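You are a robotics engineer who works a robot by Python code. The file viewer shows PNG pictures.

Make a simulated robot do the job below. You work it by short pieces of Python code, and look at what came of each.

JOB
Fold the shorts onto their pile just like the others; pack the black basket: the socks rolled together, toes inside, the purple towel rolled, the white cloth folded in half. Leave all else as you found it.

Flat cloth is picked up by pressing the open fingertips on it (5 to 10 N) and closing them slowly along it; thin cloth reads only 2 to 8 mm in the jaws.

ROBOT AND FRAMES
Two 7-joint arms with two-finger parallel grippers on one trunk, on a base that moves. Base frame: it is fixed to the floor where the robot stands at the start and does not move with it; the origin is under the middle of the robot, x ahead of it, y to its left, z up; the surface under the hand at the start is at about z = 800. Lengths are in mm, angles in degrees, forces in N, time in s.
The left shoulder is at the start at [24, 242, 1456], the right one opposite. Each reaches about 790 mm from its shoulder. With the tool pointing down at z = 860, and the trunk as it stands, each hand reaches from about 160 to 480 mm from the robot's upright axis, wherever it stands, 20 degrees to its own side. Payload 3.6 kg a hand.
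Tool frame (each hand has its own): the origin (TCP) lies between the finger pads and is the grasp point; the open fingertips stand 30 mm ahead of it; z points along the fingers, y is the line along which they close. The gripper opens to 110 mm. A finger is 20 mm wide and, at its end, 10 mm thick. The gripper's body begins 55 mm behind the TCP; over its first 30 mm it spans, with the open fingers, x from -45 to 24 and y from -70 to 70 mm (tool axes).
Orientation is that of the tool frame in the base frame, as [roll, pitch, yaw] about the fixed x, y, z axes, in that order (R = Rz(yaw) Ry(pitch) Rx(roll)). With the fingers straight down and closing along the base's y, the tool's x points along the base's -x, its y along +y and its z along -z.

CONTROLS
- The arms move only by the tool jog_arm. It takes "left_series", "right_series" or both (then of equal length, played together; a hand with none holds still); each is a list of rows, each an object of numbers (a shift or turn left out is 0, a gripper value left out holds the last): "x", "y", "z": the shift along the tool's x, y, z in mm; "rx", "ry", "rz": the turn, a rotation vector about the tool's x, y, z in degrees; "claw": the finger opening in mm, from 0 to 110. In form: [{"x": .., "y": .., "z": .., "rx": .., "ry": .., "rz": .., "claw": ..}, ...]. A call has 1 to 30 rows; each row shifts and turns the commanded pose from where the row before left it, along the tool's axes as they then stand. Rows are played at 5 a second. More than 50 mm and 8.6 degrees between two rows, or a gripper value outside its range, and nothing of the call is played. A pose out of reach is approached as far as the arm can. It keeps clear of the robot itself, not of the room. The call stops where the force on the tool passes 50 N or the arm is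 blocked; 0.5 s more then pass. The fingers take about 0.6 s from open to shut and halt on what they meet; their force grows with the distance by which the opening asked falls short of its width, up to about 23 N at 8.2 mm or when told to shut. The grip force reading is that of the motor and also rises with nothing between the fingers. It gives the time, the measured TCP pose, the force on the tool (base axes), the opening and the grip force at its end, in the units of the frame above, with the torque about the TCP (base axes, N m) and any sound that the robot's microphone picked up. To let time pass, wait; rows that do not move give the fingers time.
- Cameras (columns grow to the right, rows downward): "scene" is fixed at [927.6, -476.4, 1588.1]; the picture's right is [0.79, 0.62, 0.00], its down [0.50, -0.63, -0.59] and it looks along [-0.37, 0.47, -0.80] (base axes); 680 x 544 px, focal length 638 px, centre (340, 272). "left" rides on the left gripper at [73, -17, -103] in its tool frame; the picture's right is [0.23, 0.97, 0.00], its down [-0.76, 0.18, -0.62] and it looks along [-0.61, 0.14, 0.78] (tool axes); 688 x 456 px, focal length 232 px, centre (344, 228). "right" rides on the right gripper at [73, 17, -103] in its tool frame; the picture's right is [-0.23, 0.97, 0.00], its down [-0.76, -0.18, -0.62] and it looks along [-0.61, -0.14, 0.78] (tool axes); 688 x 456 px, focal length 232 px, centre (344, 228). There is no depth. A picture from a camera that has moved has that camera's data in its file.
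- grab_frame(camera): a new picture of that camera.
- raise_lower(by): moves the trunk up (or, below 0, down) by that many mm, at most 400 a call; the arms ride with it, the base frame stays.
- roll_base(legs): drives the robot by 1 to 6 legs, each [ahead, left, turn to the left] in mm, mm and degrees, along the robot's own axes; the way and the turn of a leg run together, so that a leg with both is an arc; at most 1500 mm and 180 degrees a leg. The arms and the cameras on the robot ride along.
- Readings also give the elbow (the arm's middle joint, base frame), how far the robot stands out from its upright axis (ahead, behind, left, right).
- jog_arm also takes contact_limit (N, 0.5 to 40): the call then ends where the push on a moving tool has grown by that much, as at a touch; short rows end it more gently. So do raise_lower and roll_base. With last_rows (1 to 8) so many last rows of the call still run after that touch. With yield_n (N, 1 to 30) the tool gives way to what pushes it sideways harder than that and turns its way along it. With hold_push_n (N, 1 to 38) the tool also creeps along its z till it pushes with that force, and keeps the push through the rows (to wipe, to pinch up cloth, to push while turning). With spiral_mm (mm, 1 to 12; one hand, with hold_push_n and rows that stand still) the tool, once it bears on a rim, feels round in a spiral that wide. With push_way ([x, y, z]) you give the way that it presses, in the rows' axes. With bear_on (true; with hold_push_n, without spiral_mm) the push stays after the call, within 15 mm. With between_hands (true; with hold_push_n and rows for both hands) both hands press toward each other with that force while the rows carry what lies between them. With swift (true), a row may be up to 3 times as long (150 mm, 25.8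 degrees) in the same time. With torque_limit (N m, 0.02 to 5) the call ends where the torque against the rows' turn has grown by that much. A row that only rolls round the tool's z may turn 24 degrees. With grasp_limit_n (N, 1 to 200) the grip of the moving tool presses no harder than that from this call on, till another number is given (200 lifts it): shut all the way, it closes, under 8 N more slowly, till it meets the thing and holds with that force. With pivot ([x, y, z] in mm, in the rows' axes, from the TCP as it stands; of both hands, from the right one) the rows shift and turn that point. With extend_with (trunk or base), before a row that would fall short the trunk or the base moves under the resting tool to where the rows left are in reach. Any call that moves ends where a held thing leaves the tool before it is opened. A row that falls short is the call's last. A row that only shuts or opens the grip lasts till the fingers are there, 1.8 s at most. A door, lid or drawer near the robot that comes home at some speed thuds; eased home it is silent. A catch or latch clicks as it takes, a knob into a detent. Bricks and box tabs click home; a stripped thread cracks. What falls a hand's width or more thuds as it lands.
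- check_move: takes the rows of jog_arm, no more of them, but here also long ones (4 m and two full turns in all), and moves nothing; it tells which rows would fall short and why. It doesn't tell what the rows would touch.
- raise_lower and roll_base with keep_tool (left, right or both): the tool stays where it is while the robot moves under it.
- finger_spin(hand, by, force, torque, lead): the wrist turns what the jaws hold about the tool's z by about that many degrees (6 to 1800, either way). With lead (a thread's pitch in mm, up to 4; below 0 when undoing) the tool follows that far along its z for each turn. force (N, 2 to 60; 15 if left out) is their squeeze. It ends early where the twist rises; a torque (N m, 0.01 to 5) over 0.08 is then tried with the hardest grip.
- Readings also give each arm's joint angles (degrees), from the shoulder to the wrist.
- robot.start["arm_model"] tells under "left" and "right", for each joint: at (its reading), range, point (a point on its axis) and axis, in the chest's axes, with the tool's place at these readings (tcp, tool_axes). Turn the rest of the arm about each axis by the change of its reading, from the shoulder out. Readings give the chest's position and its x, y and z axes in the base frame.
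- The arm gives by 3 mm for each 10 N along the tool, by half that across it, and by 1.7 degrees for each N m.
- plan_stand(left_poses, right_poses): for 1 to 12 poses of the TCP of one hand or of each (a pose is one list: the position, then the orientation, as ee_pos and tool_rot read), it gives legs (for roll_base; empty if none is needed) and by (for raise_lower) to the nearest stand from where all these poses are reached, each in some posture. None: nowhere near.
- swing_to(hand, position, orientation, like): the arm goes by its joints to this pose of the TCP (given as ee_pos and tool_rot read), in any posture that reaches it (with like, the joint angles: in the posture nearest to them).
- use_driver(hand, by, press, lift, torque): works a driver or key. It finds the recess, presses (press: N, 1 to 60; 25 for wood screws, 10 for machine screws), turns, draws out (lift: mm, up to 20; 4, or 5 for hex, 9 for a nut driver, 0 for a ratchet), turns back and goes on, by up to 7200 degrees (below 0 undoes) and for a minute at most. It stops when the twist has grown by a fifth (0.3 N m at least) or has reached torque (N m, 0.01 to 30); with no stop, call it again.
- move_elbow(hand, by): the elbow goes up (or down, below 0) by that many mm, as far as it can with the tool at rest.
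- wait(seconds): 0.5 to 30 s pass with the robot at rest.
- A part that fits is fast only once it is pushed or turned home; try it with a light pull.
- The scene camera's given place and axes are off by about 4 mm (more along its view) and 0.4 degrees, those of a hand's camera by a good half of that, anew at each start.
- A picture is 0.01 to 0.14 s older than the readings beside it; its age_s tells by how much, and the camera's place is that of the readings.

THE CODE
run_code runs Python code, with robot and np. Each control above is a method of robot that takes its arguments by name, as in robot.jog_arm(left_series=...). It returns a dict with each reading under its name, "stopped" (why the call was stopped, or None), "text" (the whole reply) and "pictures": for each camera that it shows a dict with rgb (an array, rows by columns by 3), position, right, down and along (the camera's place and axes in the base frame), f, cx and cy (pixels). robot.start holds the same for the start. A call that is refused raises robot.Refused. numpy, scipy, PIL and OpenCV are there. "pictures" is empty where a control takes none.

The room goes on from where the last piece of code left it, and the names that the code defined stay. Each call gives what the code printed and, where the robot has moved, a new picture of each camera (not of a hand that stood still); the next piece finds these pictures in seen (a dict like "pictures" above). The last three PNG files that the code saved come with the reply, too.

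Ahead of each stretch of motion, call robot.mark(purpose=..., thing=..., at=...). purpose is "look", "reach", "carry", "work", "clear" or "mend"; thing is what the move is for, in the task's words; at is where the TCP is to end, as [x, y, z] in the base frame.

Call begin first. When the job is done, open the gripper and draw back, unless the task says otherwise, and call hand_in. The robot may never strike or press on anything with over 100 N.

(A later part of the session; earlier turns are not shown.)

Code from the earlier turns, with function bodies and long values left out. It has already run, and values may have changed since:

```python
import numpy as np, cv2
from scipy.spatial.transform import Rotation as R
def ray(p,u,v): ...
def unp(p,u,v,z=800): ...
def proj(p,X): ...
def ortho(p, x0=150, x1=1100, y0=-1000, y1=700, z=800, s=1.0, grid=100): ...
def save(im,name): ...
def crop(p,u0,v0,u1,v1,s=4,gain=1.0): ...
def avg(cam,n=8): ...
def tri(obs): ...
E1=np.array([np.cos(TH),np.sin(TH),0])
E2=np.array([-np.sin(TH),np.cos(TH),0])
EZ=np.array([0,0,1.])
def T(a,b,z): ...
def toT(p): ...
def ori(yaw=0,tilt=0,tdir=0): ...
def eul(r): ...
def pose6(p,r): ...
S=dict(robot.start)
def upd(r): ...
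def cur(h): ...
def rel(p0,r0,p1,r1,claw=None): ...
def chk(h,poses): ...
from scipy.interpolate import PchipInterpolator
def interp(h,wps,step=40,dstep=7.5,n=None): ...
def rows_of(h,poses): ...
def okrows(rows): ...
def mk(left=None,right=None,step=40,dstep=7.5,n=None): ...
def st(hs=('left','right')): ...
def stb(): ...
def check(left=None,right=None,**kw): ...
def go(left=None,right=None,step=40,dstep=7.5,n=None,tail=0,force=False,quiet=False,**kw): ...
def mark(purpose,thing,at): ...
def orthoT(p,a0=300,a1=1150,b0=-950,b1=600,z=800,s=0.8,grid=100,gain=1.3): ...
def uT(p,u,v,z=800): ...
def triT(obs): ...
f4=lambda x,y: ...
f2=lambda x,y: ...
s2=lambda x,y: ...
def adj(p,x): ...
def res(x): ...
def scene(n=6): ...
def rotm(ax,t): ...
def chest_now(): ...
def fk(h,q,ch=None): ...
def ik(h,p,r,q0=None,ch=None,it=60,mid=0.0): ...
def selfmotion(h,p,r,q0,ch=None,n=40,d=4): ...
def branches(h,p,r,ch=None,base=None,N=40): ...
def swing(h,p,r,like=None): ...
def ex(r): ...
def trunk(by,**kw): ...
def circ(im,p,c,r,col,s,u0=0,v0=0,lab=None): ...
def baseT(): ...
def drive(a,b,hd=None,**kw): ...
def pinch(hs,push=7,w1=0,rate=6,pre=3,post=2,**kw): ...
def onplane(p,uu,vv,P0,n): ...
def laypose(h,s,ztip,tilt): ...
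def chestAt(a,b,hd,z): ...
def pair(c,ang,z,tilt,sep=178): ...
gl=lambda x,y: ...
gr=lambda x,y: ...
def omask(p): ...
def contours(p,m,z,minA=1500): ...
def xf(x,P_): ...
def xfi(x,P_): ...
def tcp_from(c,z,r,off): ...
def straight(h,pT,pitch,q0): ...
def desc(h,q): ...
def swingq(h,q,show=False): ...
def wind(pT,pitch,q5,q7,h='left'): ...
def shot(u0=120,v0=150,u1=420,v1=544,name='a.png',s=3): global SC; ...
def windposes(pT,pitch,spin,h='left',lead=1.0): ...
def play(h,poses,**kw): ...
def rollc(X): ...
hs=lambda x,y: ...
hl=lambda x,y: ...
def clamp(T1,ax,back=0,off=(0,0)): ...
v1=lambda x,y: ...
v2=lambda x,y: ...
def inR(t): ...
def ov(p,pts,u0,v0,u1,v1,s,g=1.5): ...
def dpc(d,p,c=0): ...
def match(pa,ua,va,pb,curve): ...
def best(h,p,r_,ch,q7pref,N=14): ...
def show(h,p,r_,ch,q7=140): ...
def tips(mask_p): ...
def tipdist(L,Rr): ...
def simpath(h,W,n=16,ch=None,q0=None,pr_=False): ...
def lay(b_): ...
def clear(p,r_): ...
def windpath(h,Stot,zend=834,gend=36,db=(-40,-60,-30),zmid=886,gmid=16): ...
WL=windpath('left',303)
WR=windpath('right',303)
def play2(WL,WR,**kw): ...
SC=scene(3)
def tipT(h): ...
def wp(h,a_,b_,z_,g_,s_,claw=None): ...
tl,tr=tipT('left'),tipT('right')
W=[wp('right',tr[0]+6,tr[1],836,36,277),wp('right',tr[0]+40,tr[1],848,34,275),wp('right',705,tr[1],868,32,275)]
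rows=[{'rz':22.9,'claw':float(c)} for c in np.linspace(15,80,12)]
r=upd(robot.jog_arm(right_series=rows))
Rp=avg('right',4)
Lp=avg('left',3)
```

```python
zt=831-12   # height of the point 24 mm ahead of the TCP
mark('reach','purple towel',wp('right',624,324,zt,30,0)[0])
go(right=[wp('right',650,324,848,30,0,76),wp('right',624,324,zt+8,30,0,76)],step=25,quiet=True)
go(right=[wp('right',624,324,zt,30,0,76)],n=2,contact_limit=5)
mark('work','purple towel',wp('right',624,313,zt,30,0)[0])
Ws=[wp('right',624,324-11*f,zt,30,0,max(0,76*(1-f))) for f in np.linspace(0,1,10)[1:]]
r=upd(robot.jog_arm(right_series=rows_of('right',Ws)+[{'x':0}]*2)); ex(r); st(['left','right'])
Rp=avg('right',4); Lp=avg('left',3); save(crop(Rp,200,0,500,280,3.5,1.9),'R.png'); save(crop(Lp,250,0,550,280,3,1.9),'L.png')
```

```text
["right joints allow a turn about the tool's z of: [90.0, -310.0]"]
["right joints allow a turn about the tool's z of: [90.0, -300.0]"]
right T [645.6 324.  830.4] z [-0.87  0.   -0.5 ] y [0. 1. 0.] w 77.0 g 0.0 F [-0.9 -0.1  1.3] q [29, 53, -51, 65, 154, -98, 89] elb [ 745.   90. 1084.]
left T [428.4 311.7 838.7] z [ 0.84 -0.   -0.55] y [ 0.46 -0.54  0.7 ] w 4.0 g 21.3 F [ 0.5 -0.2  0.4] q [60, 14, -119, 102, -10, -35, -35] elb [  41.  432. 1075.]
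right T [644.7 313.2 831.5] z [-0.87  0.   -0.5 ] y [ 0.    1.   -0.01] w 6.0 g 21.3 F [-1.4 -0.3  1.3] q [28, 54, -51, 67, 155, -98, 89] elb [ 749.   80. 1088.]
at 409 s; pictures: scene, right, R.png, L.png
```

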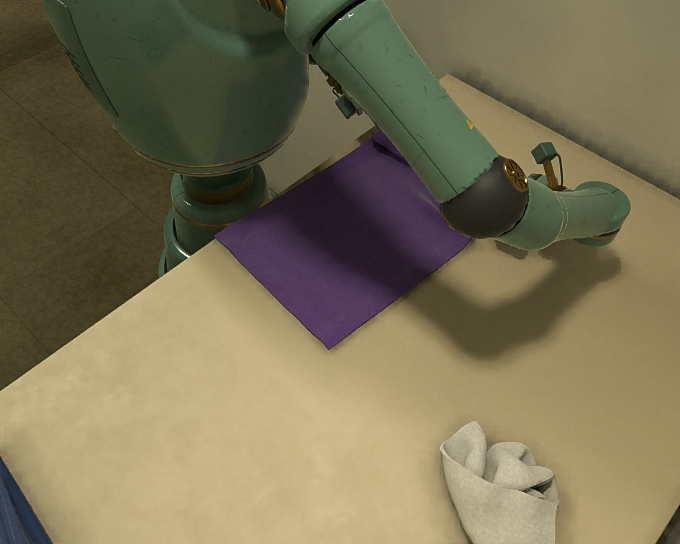

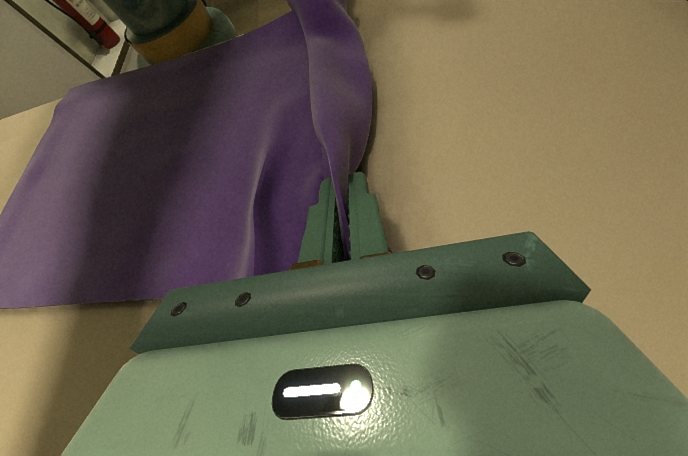

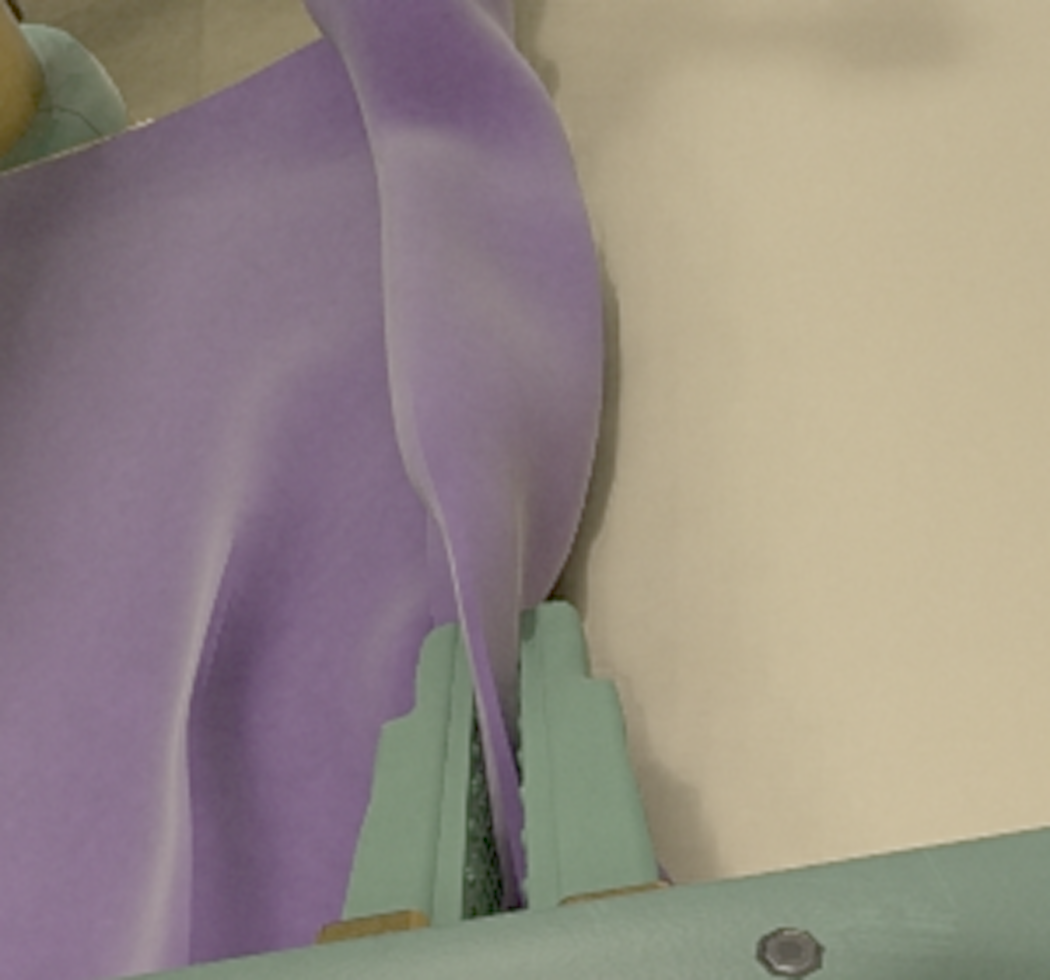

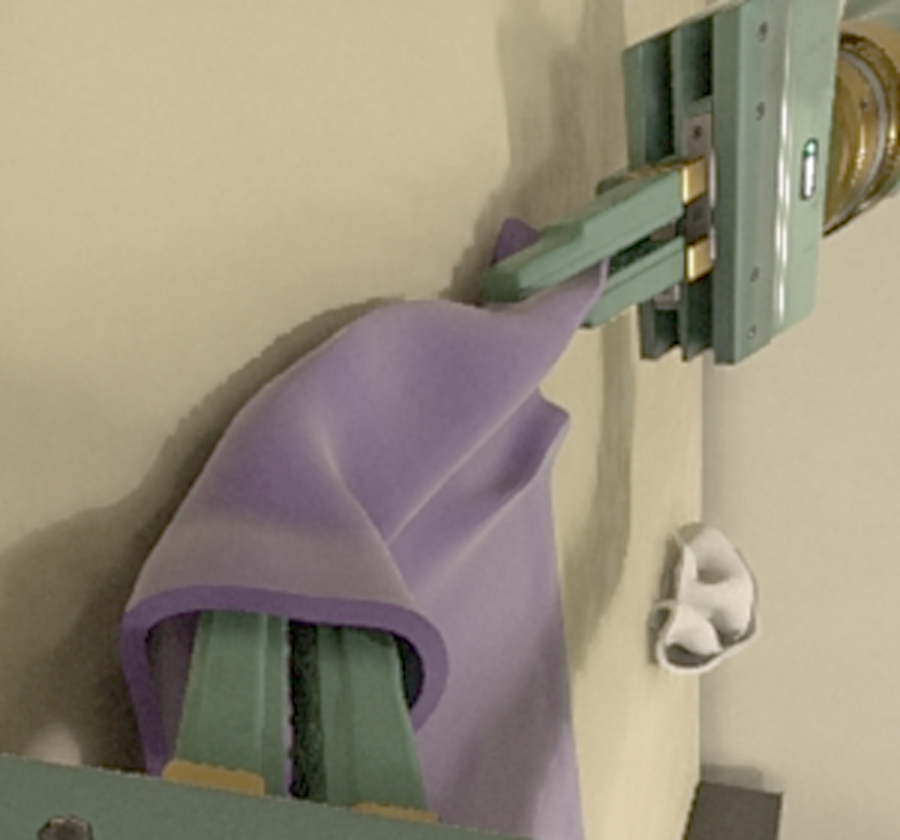

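```python
def windpath2(h,s0,s1,g0,n=40,zend=836,gend=35,db=(-30,-45,-15),zmid=886,gmid=17,da=0):
    tip=tipT(h); dz=-2 if h=='left' else 2; out=[]
    ks=[0,.2,.77,1]
    fz=PchipInterpolator([0,.083,.2,.77,.9,1],[tip[2],max(tip[2]+25,852),zmid+dz,zmid+dz,zend+dz+22,zend+dz])
    fg=PchipInterpolator(ks,[g0,gmid,gmid,gend]); fb=PchipInterpolator(ks,tip[1]+np.array([0,*db]))
    for f in np.linspace(0,1,n+1)[1:]:
        out.append(wp(h,tip[0]+da*f,float(fb(f)),float(fz(f)),float(fg(f)),s0+(s1-s0)*f))
    return out
for s1 in (523,503,483):
    WL=windpath2('left',303,s1,33); WR=windpath2('right',0,303,30)
    t=robot.check_move(left_series=rows_of('left',WL[1::2]),right_series=rows_of('right',WR[1::2]))['text']
    print(s1,okrows(rows_of('right',WR)),round(min(clear(p_,r_) for p_,r_,_ in WL)),round(min(clear(p_,r_) for p_,r_,_ in WR)),t[:250])
```

```text
523 True 802 815 left hand would fall short: row 18, 19, 20 (row 18: joint 3, 7 at its end (1 is at the shoulder); short by 6.0 mm and 5.0 degrees; another posture of the arm reaches the last pose; with extend_with the robot looks for a place from which the rows are 
503 True 802 815 left hand would fall short: row 20 (row 20: joint 3, 7 at its end (1 is at the shoulder); short by 13.0 mm and 12.0 degrees; another posture of the arm reaches the last pose; with extend_with the robot looks for a place from which the rows are in rea
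483 True 802 815 every row is in reach
at 409 s; pictures: scene
```

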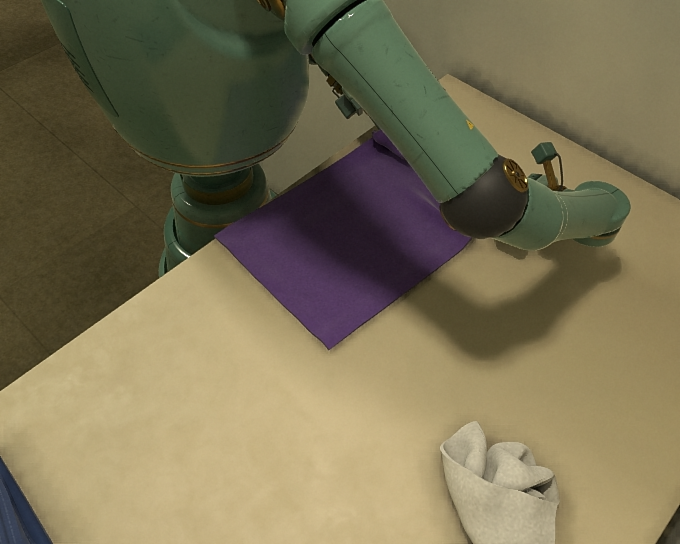

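```python
mark('work','purple towel',WR[-1][0])
play2(WL,WR)
SC=scene(3); Lp=avg('left',3); Rp=avg('right',3)
save(crop(Lp,150,0,550,280,2.5,1.9),'L.png'); save(crop(Rp,150,0,550,280,2.5,1.9),'R.png')
```

```text
left T [430.4 297.3 848.2] z [ 0.82  0.   -0.57] y [-0.48  0.55 -0.69] w 4.0 g 21.3 F [ 4.4 -0.4  0.1] q [81, -7, -145, 105, -13, -54, -168] elb [ 156.  452. 1170.]
right T [642.7 298.4 851.3] z [-0.82 -0.   -0.57] y [ 0.47  0.55 -0.69] w 5.9 g 20.8 F [-5.  -0.3  0.5] q [8, 27, 11, 80, 139, -150, -170] elb [643.  56. 991.]
at 418 s; pictures: scene, right, left, L.png, R.png
```

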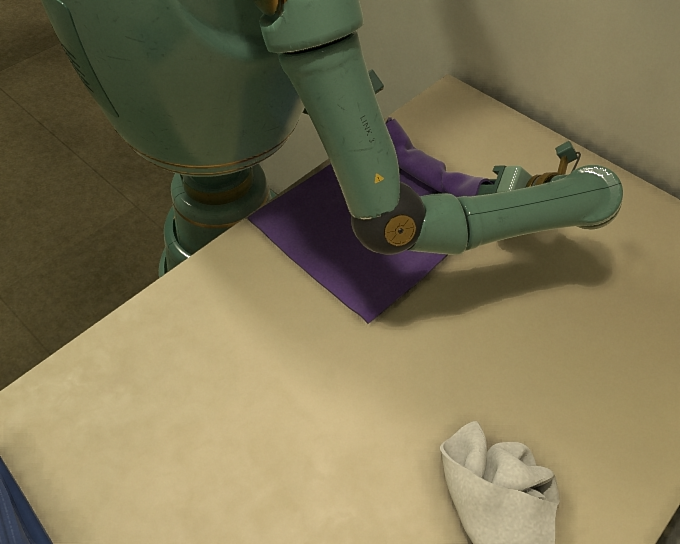

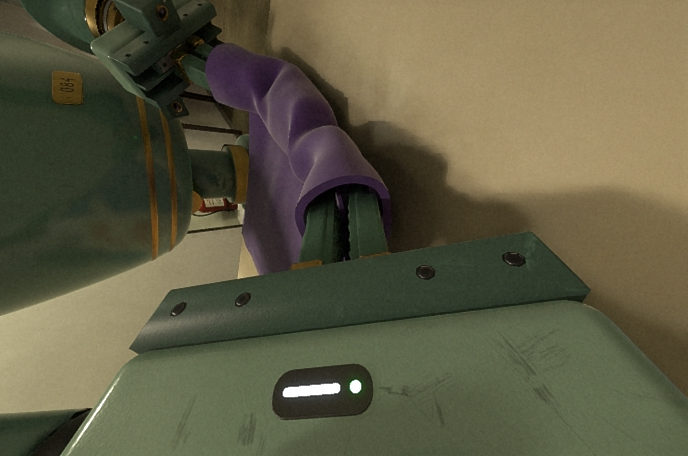

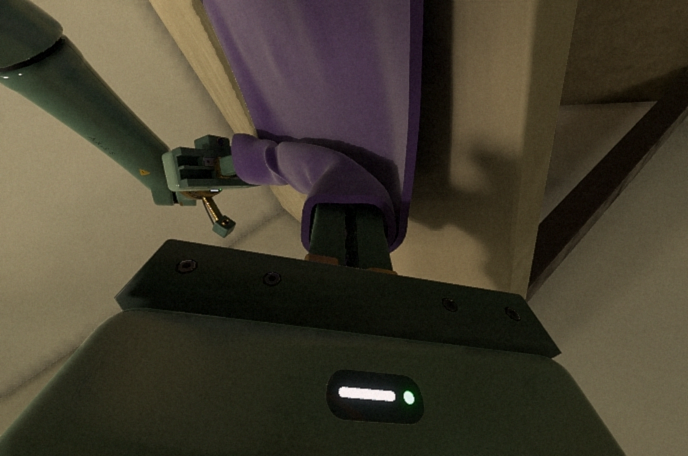

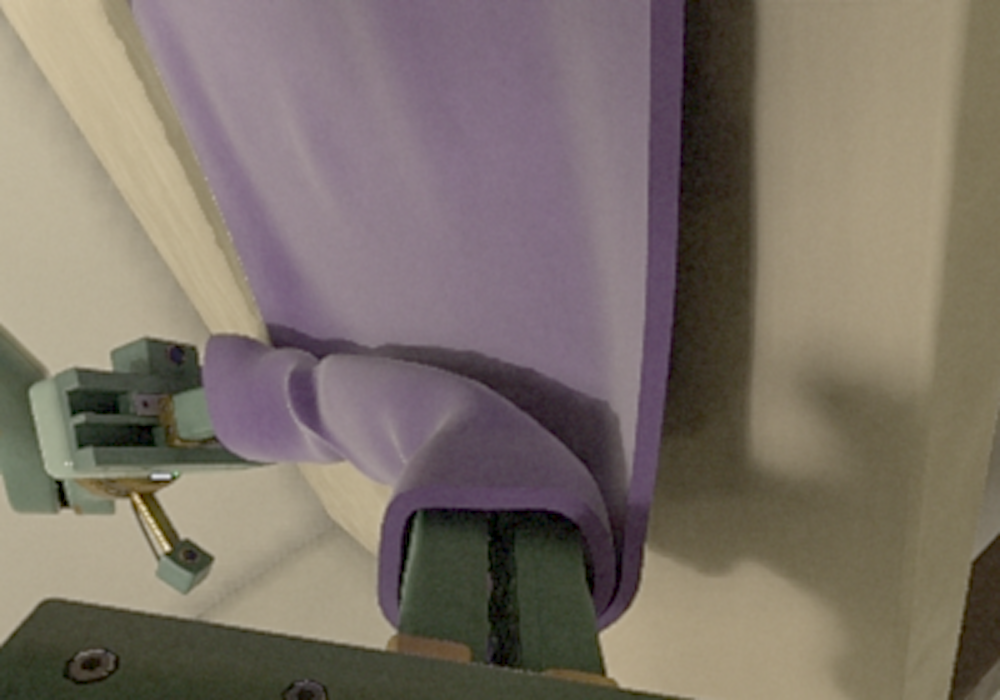

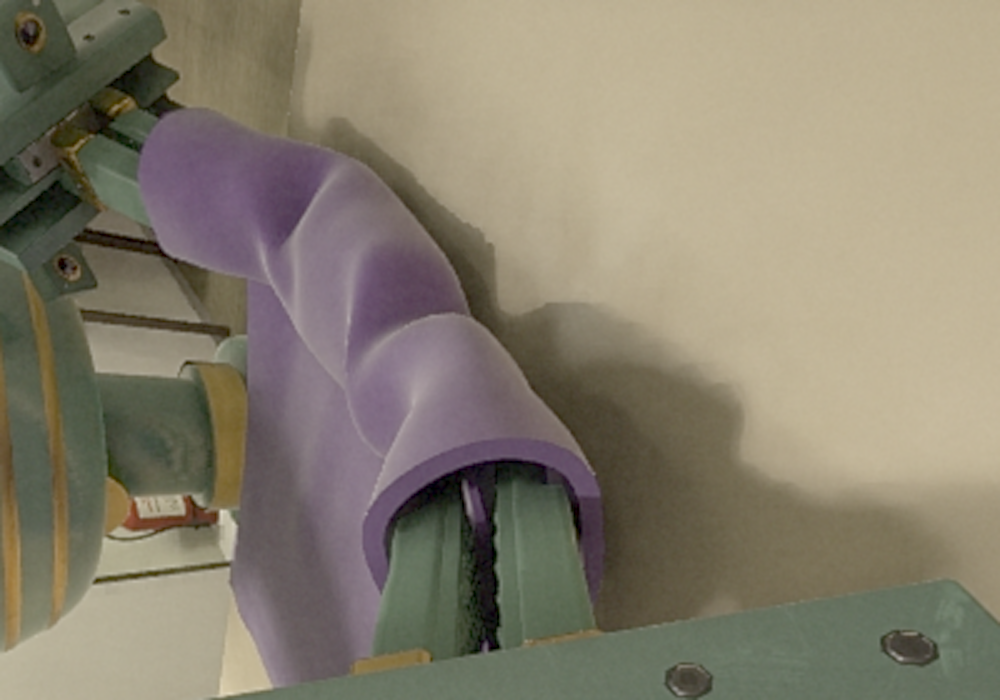

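```python
tl,tr=tipT('left'),tipT('right'); print(tl.round(),tr.round())
mark('clear','purple towel',wp('left',365,tl[1],866,30,440)[0])
go(left=[wp('left',tl[0]+2,tl[1],829,31,452)],right=[wp('right',tr[0]-1,tr[1],835,35,298)],quiet=True)
r=upd(robot.jog_arm(left_series=[{'claw':12},{'x':0}])); ex(r); st(['left','right'])
W=[wp('left',tl[0]-6,tl[1],831,30,440),wp('left',tl[0]-40,tl[1],843,28,438),wp('left',365,tl[1],862,28,438)]
print([round(clear(p_,r_)) for p_,r_,_ in W])
go(left=W,step=14); st(['right'])
Lp=avg('left',3); Rp=avg('right',3); save(crop(Rp,150,0,550,280,2.5,1.9),'R.png'); save(crop(Lp,150,0,550,280,2.5,1.9),'L.png')
```

```text
[450. 297. 835.] [623. 298. 838.]
["left joints allow a turn about the tool's z of: [40.0, -320.0]", "right joints allow a turn about the tool's z of: [360.0, -10.0]"]
left T [430.2 297.2 841.6] z [ 0.86 -0.   -0.52] y [-0.52  0.03 -0.86] w 11.8 g 0.1 F [ 0.8 -0.   0.1] q [71, 4, -136, 103, -20, -47, -151] elb [ 101.  451. 1121.]
right T [641.9 297.8 848.8] z [-0.82  0.   -0.58] y [ 0.51  0.47 -0.72] w 5.8 g 20.4 F [-1.4 -0.1  0.2] q [7, 27, 11, 80, 137, -148, -167] elb [645.  54. 992.]
[804, 811, 830]
["left joints allow a turn about the tool's z of: [40.0, -360.0]"]
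left T [344.  297.7 874. ] z [ 0.88  0.   -0.47] y [-0.46 -0.21 -0.86] w 11.9 g 0.0 F [ 0.6 -0.1  0.2] q [70, 23, -135, 119, -31, -47, -144] elb [  -4.  460. 1122.]
right T [642.  297.9 848.8] z [-0.82  0.   -0.58] y [ 0.51  0.47 -0.72] w 5.8 g 20.2 F [-1.1 -0.2  0.4] q [7, 27, 11, 80, 137, -148, -167] elb [645.  54. 992.]
at 422 s; pictures: scene, right, left, R.png, L.png
```

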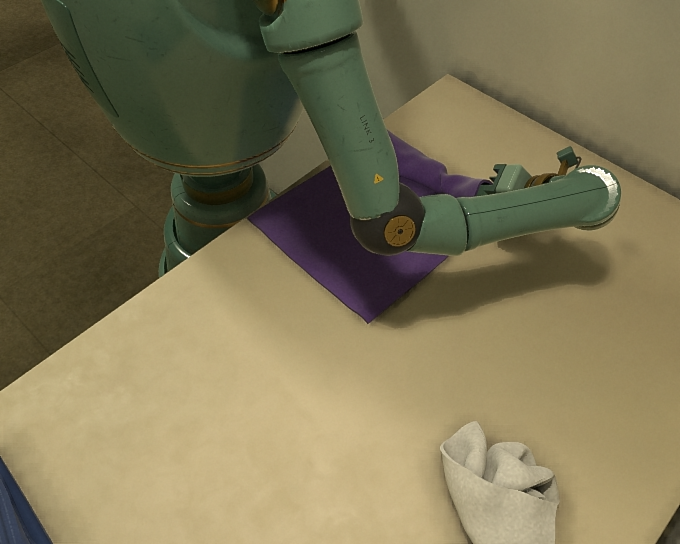

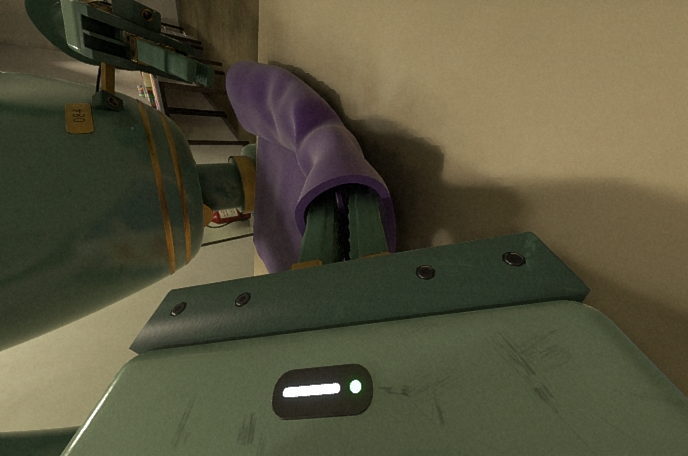

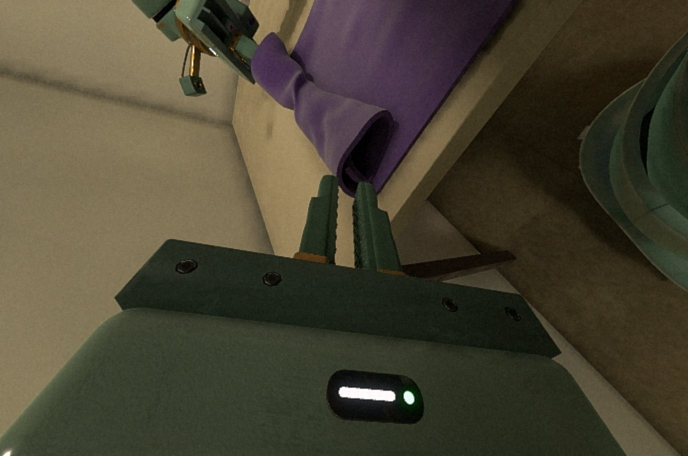

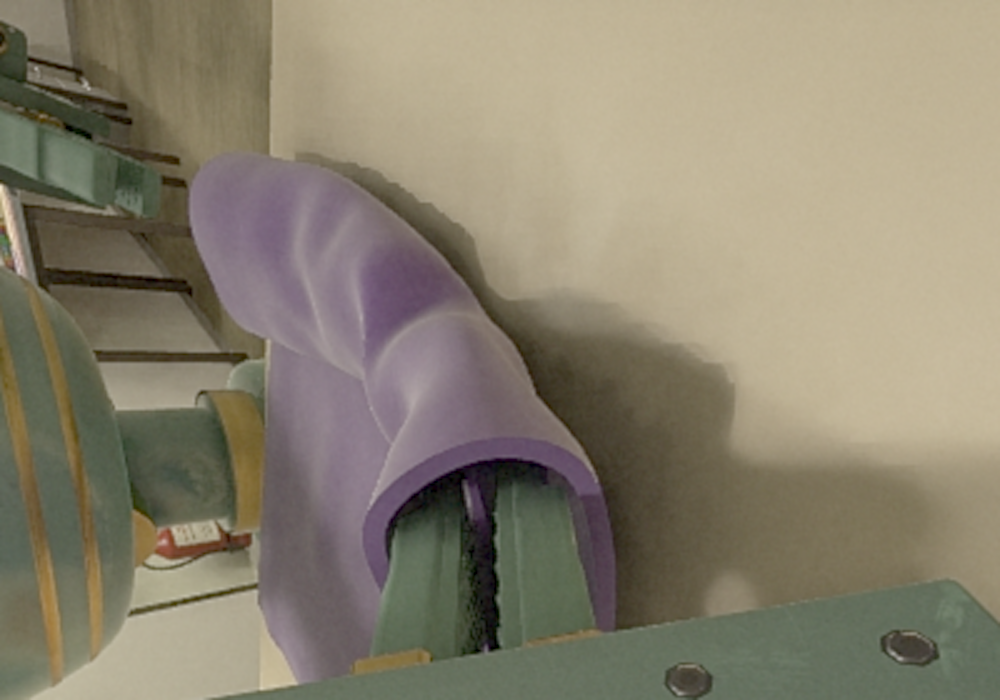

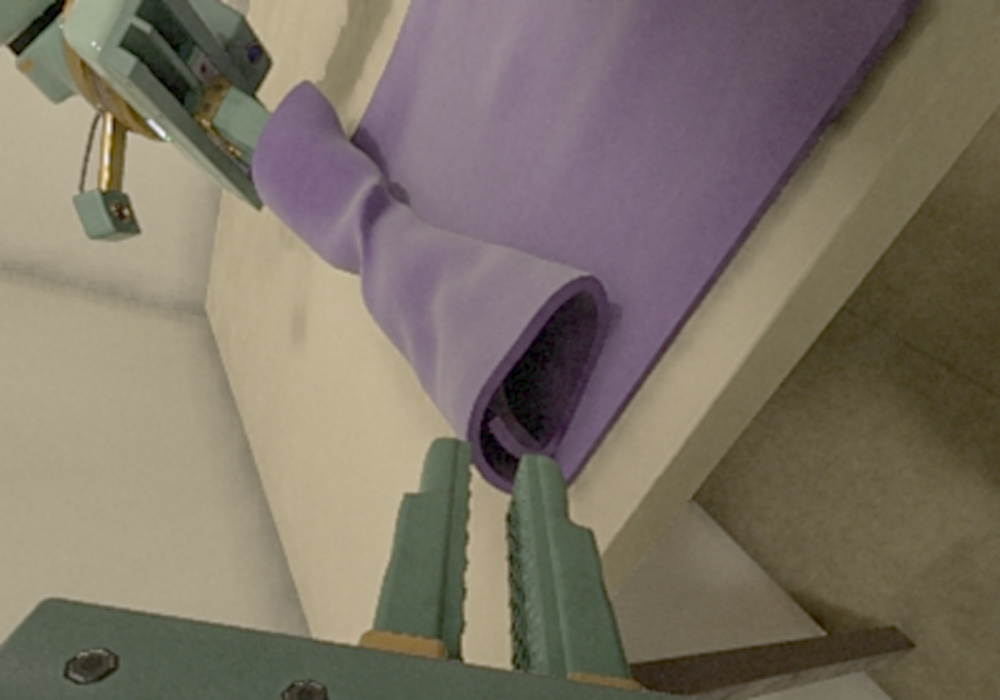

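```python
mark('reach','purple towel',wp('left',447,297,816,30,0)[0])
rows=[{'rz':-438/19,'claw':float(c)} for c in np.linspace(15,80,19)]
t=robot.check_move(left_series=rows)['text']; print(t); assert 'every row' in t
r=upd(robot.jog_arm(left_series=rows)); ex(r); st(['left'])
Lp=avg('left',4); save(crop(Lp,200,0,500,280,3.5,1.9),'L.png'); save(orthoT(Lp,350,690,190,410,818,3,50),'OL.png')
```

```text
every row is in reach
left T [343.7 298.  873.1] z [ 0.88 -0.   -0.47] y [-0. -1.  0.] w 79.9 g 0.1 F [0.2 0.5 0. ] q [-21, 2, -24, 119, 65, -70, 133] elb [ -5.  73. 974.]
at 427 s; pictures: scene, left, L.png, OL.png
```

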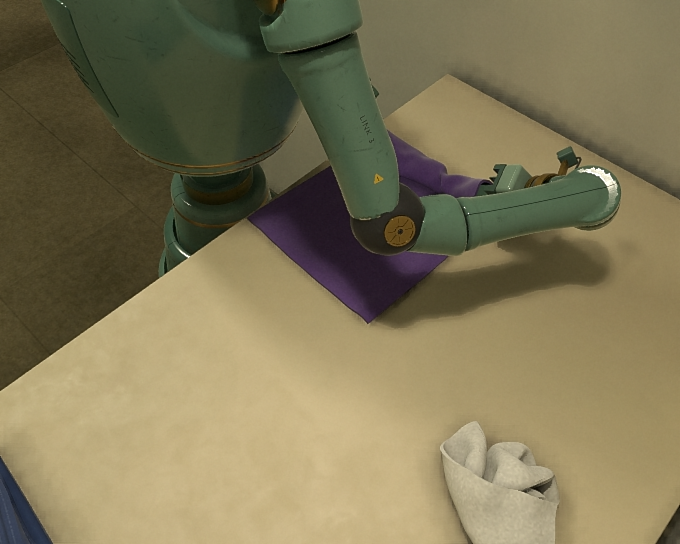

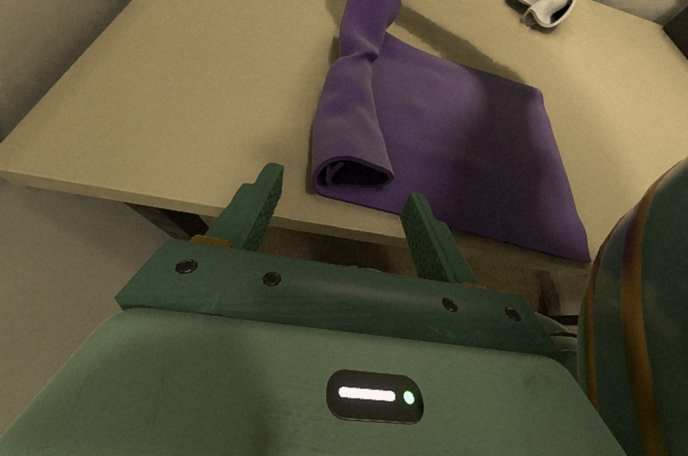

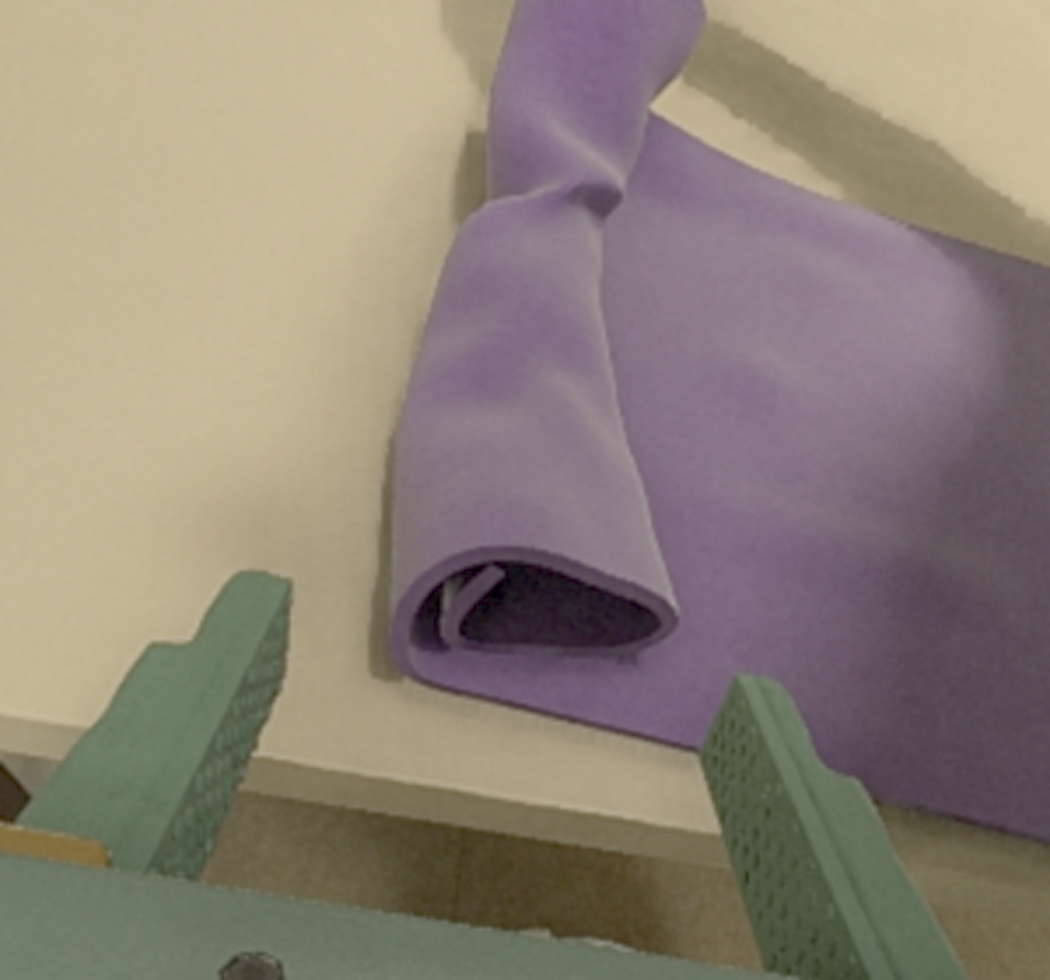

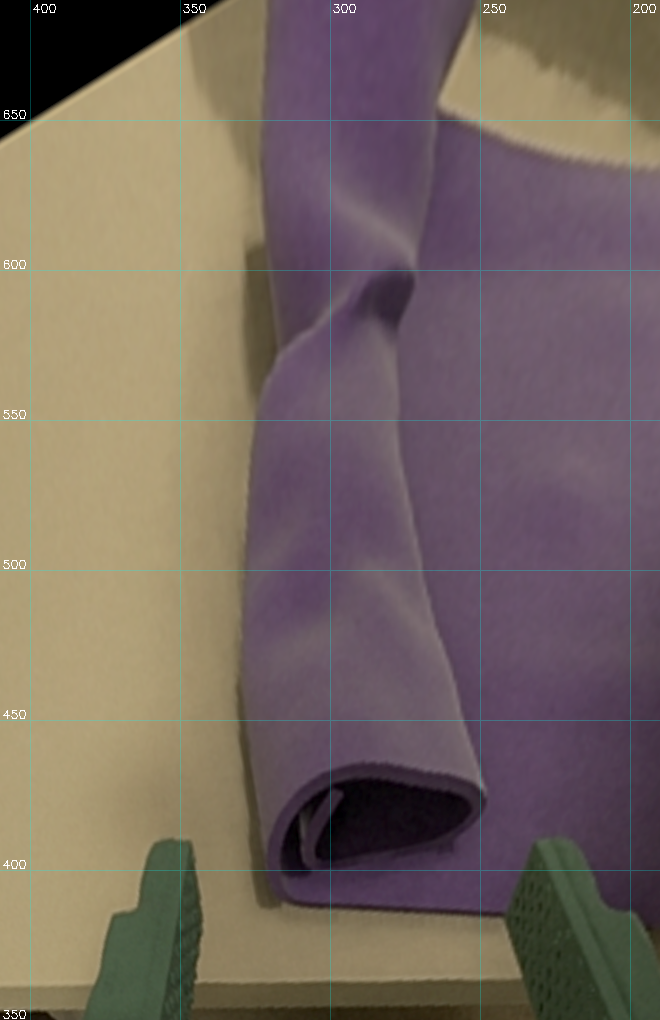

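```python
LpA=Lp
W=[wp('left',378,305,826,12,0,24)]
print(check(left=W),[round(clear(p_,r_)) for p_,r_,_ in W])
mark('reach','purple towel',W[-1][0])
go(left=W,step=20,tail=1)
Lp=avg('left',10); save(crop(Lp,270,70,450,240,6,2.2),'L.png'); save(crop(LpA,300,135,410,205,10,2.4),'LA.png')
```

```text
every row is in reach [798]
["left joints allow a turn about the tool's z of: [240.0, -130.0]"]
left T [355.1 305.  830.9] z [ 0.98  0.   -0.21] y [ 0. -1. -0.] w 23.8 g 0.1 F [ 0.3 -0.4  0.6] q [-17, 3, -23, 98, 95, -58, 98] elb [ -6.  95. 966.]
at 428 s; pictures: scene, left, L.png, LA.png
```

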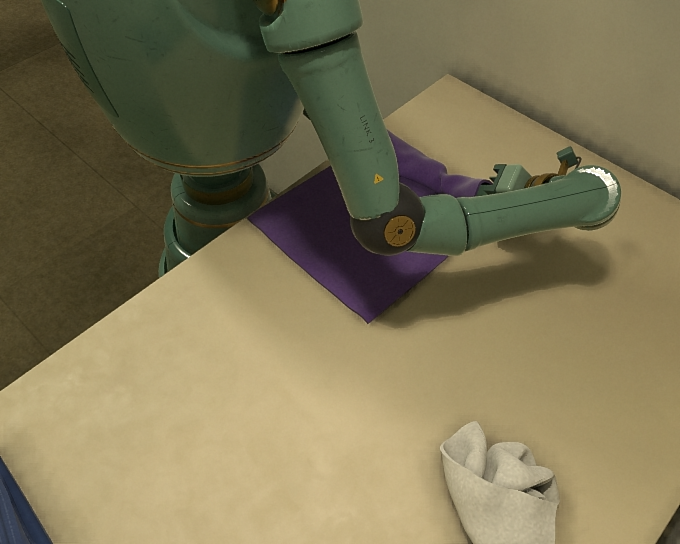

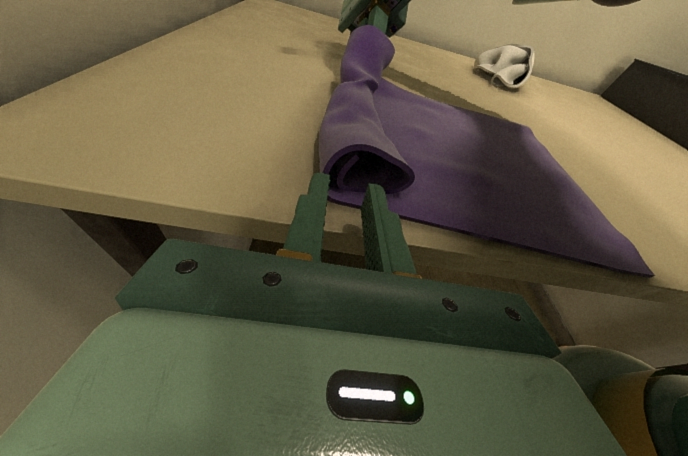

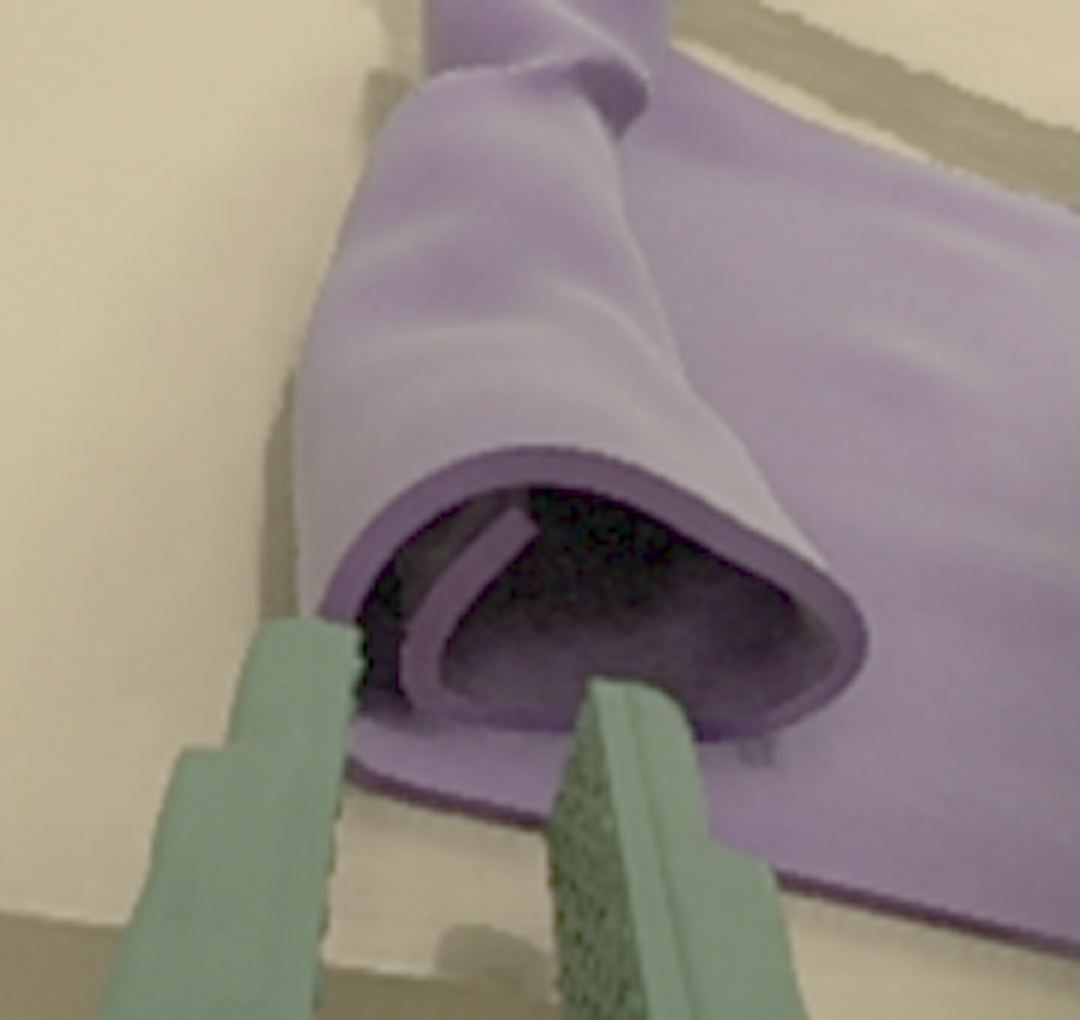

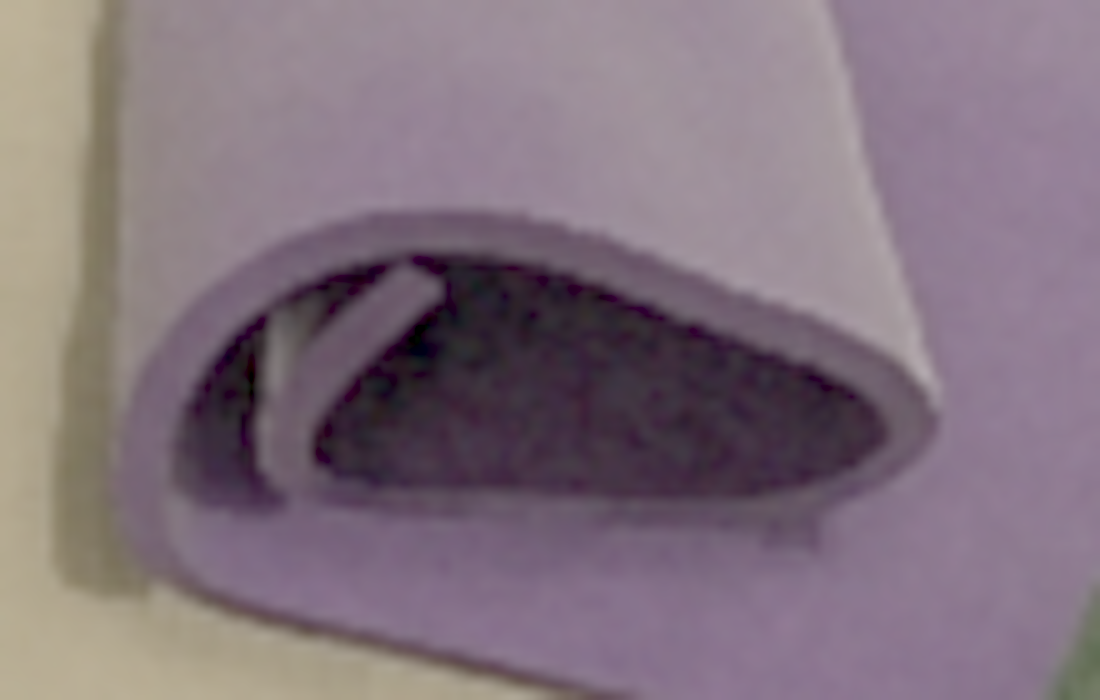

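```python
for nm,a_,b_ in (('corner',(342.0,162.5),(356.5,156.2)),('bend',(328,178.5),(339.5,179.5)),('top',(343.5,157.7),(359.5,147)),('nose',(391,176.5),(411.2,175.3)),('wall',(316,172),(328.5,167))):
    print(nm,triT([(LpA,*a_),(Lp,*b_)]))
print(uT(Lp,328,198,801),uT(Lp,360,207,801))
# view of the mouth projected on the plane a=const
def cross(p,a_,b0=340,b1=235,z0=795,z1=850,s=9):
    Bs=np.arange(b0,b1,-1/s); Zs=np.arange(z1,z0,-1/s); Zz,Bb=np.meshgrid(Zs,Bs,indexing='ij')
    u,v,_=proj(p,a_*E1+Bb[...,None]*E2+Zz[...,None]*EZ)
    im=cv2.remap(np.ascontiguousarray(p['rgb']),u.astype('f4'),v.astype('f4'),cv2.INTER_CUBIC); im=(255*(im/255.)**(1/2.3)).astype('u1')
    for y in range(int(b1//10*10+10),int(b0),10): c=int((b0-y)*s); cv2.line(im,(c,0),(c,12),(0,255,255),1); cv2.putText(im,str(y),(c+2,24),0,0.4,(255,255,255),1)
    for z in range(int(z0//10*10+10),int(z1),10): c=int((z1-z)*s); cv2.line(im,(0,c),(12,c),(0,255,255),1); cv2.putText(im,str(z),(14,c+4),0,0.4,(255,255,255),1)
    return im
save(np.vstack([cross(Lp,405),cross(LpA,405)]),'X.png')
```

```text
corner (array([415.1, 298.9, 831.5]), [[-0.1, -0.1], [0.2, 0.0]])
bend (array([410.5, 307. , 811.7]), [[0.1, 0.0], [-0.1, -0.1]])
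top (array([412.7, 299.2, 840.3]), [[-0.1, -0.1], [0.2, 0.0]])
nose (array([418.1, 253. , 823.9]), [[-0.3, -0.2], [0.4, 0.2]])
wall (array([405. , 317.8, 824.8]), [[0.7, 0.2], [-0.8, -0.3]])
[399.4 312.9 801. ] [396.6 287.7 801. ]
at 428 s; pictures: X.png
```

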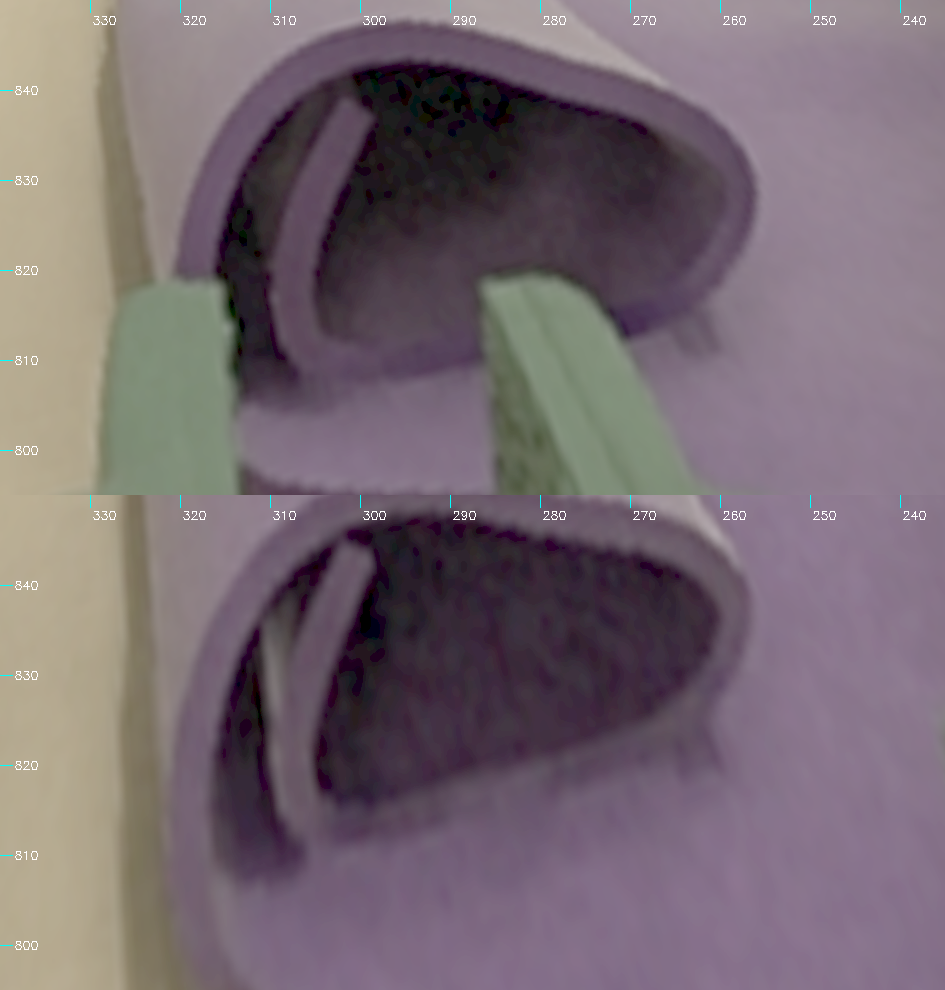

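```python
def lp(a_,bo,z_,w=17,d_=8,g_=10,c_=4):
    """left pose by the outer (+b) fingertip's centre"""
    r_=dpc(d_,-g_,c_); return (T(a_,bo,z_)-r_.apply([0,-(w/2+5),30]),r_,w)
pl,rl=cur('left'); w=S['left_width']
pts=[pl+rl.apply([x,y,30]) for x in(-10,10) for y in(-w/2,w/2,-w/2-10,w/2+10)]
save(ov(Lp,pts,290,140,410,230,8,2.0),'L0.png')
W=[lp(398,304,821),lp(409,305,820.5),lp(410,317,820.5)]
print([round(clear(p_,r_)) for p_,r_,_ in W],[toT(p_+r_.apply([-45,0,-55])).round() for p_,r_,_ in W[-1:]])
go(left=W[:2],step=10,quiet=True); go(left=W[2:],n=3,tail=1)
Lp=avg('left',8); save(crop(Lp,280,90,440,240,6,2.2),'L.png')
```

```text
[786, 785, 785] [array([321., 294., 790.])]
["left joints allow a turn about the tool's z of: [30.0, -150.0]"]
["left joints allow a turn about the tool's z of: [30.0, -90.0]"]
left T [382.9 299.9 825.1] z [ 0.97  0.14 -0.17] y [ 0.13 -0.99 -0.07] w 15.7 g 0.0 F [ 0.1 -0.6  0.3] q [-20, -2, -24, 94, 95, -47, 83] elb [ 19.  74. 971.]
at 430 s; pictures: scene, left, L0.png, L.png
```

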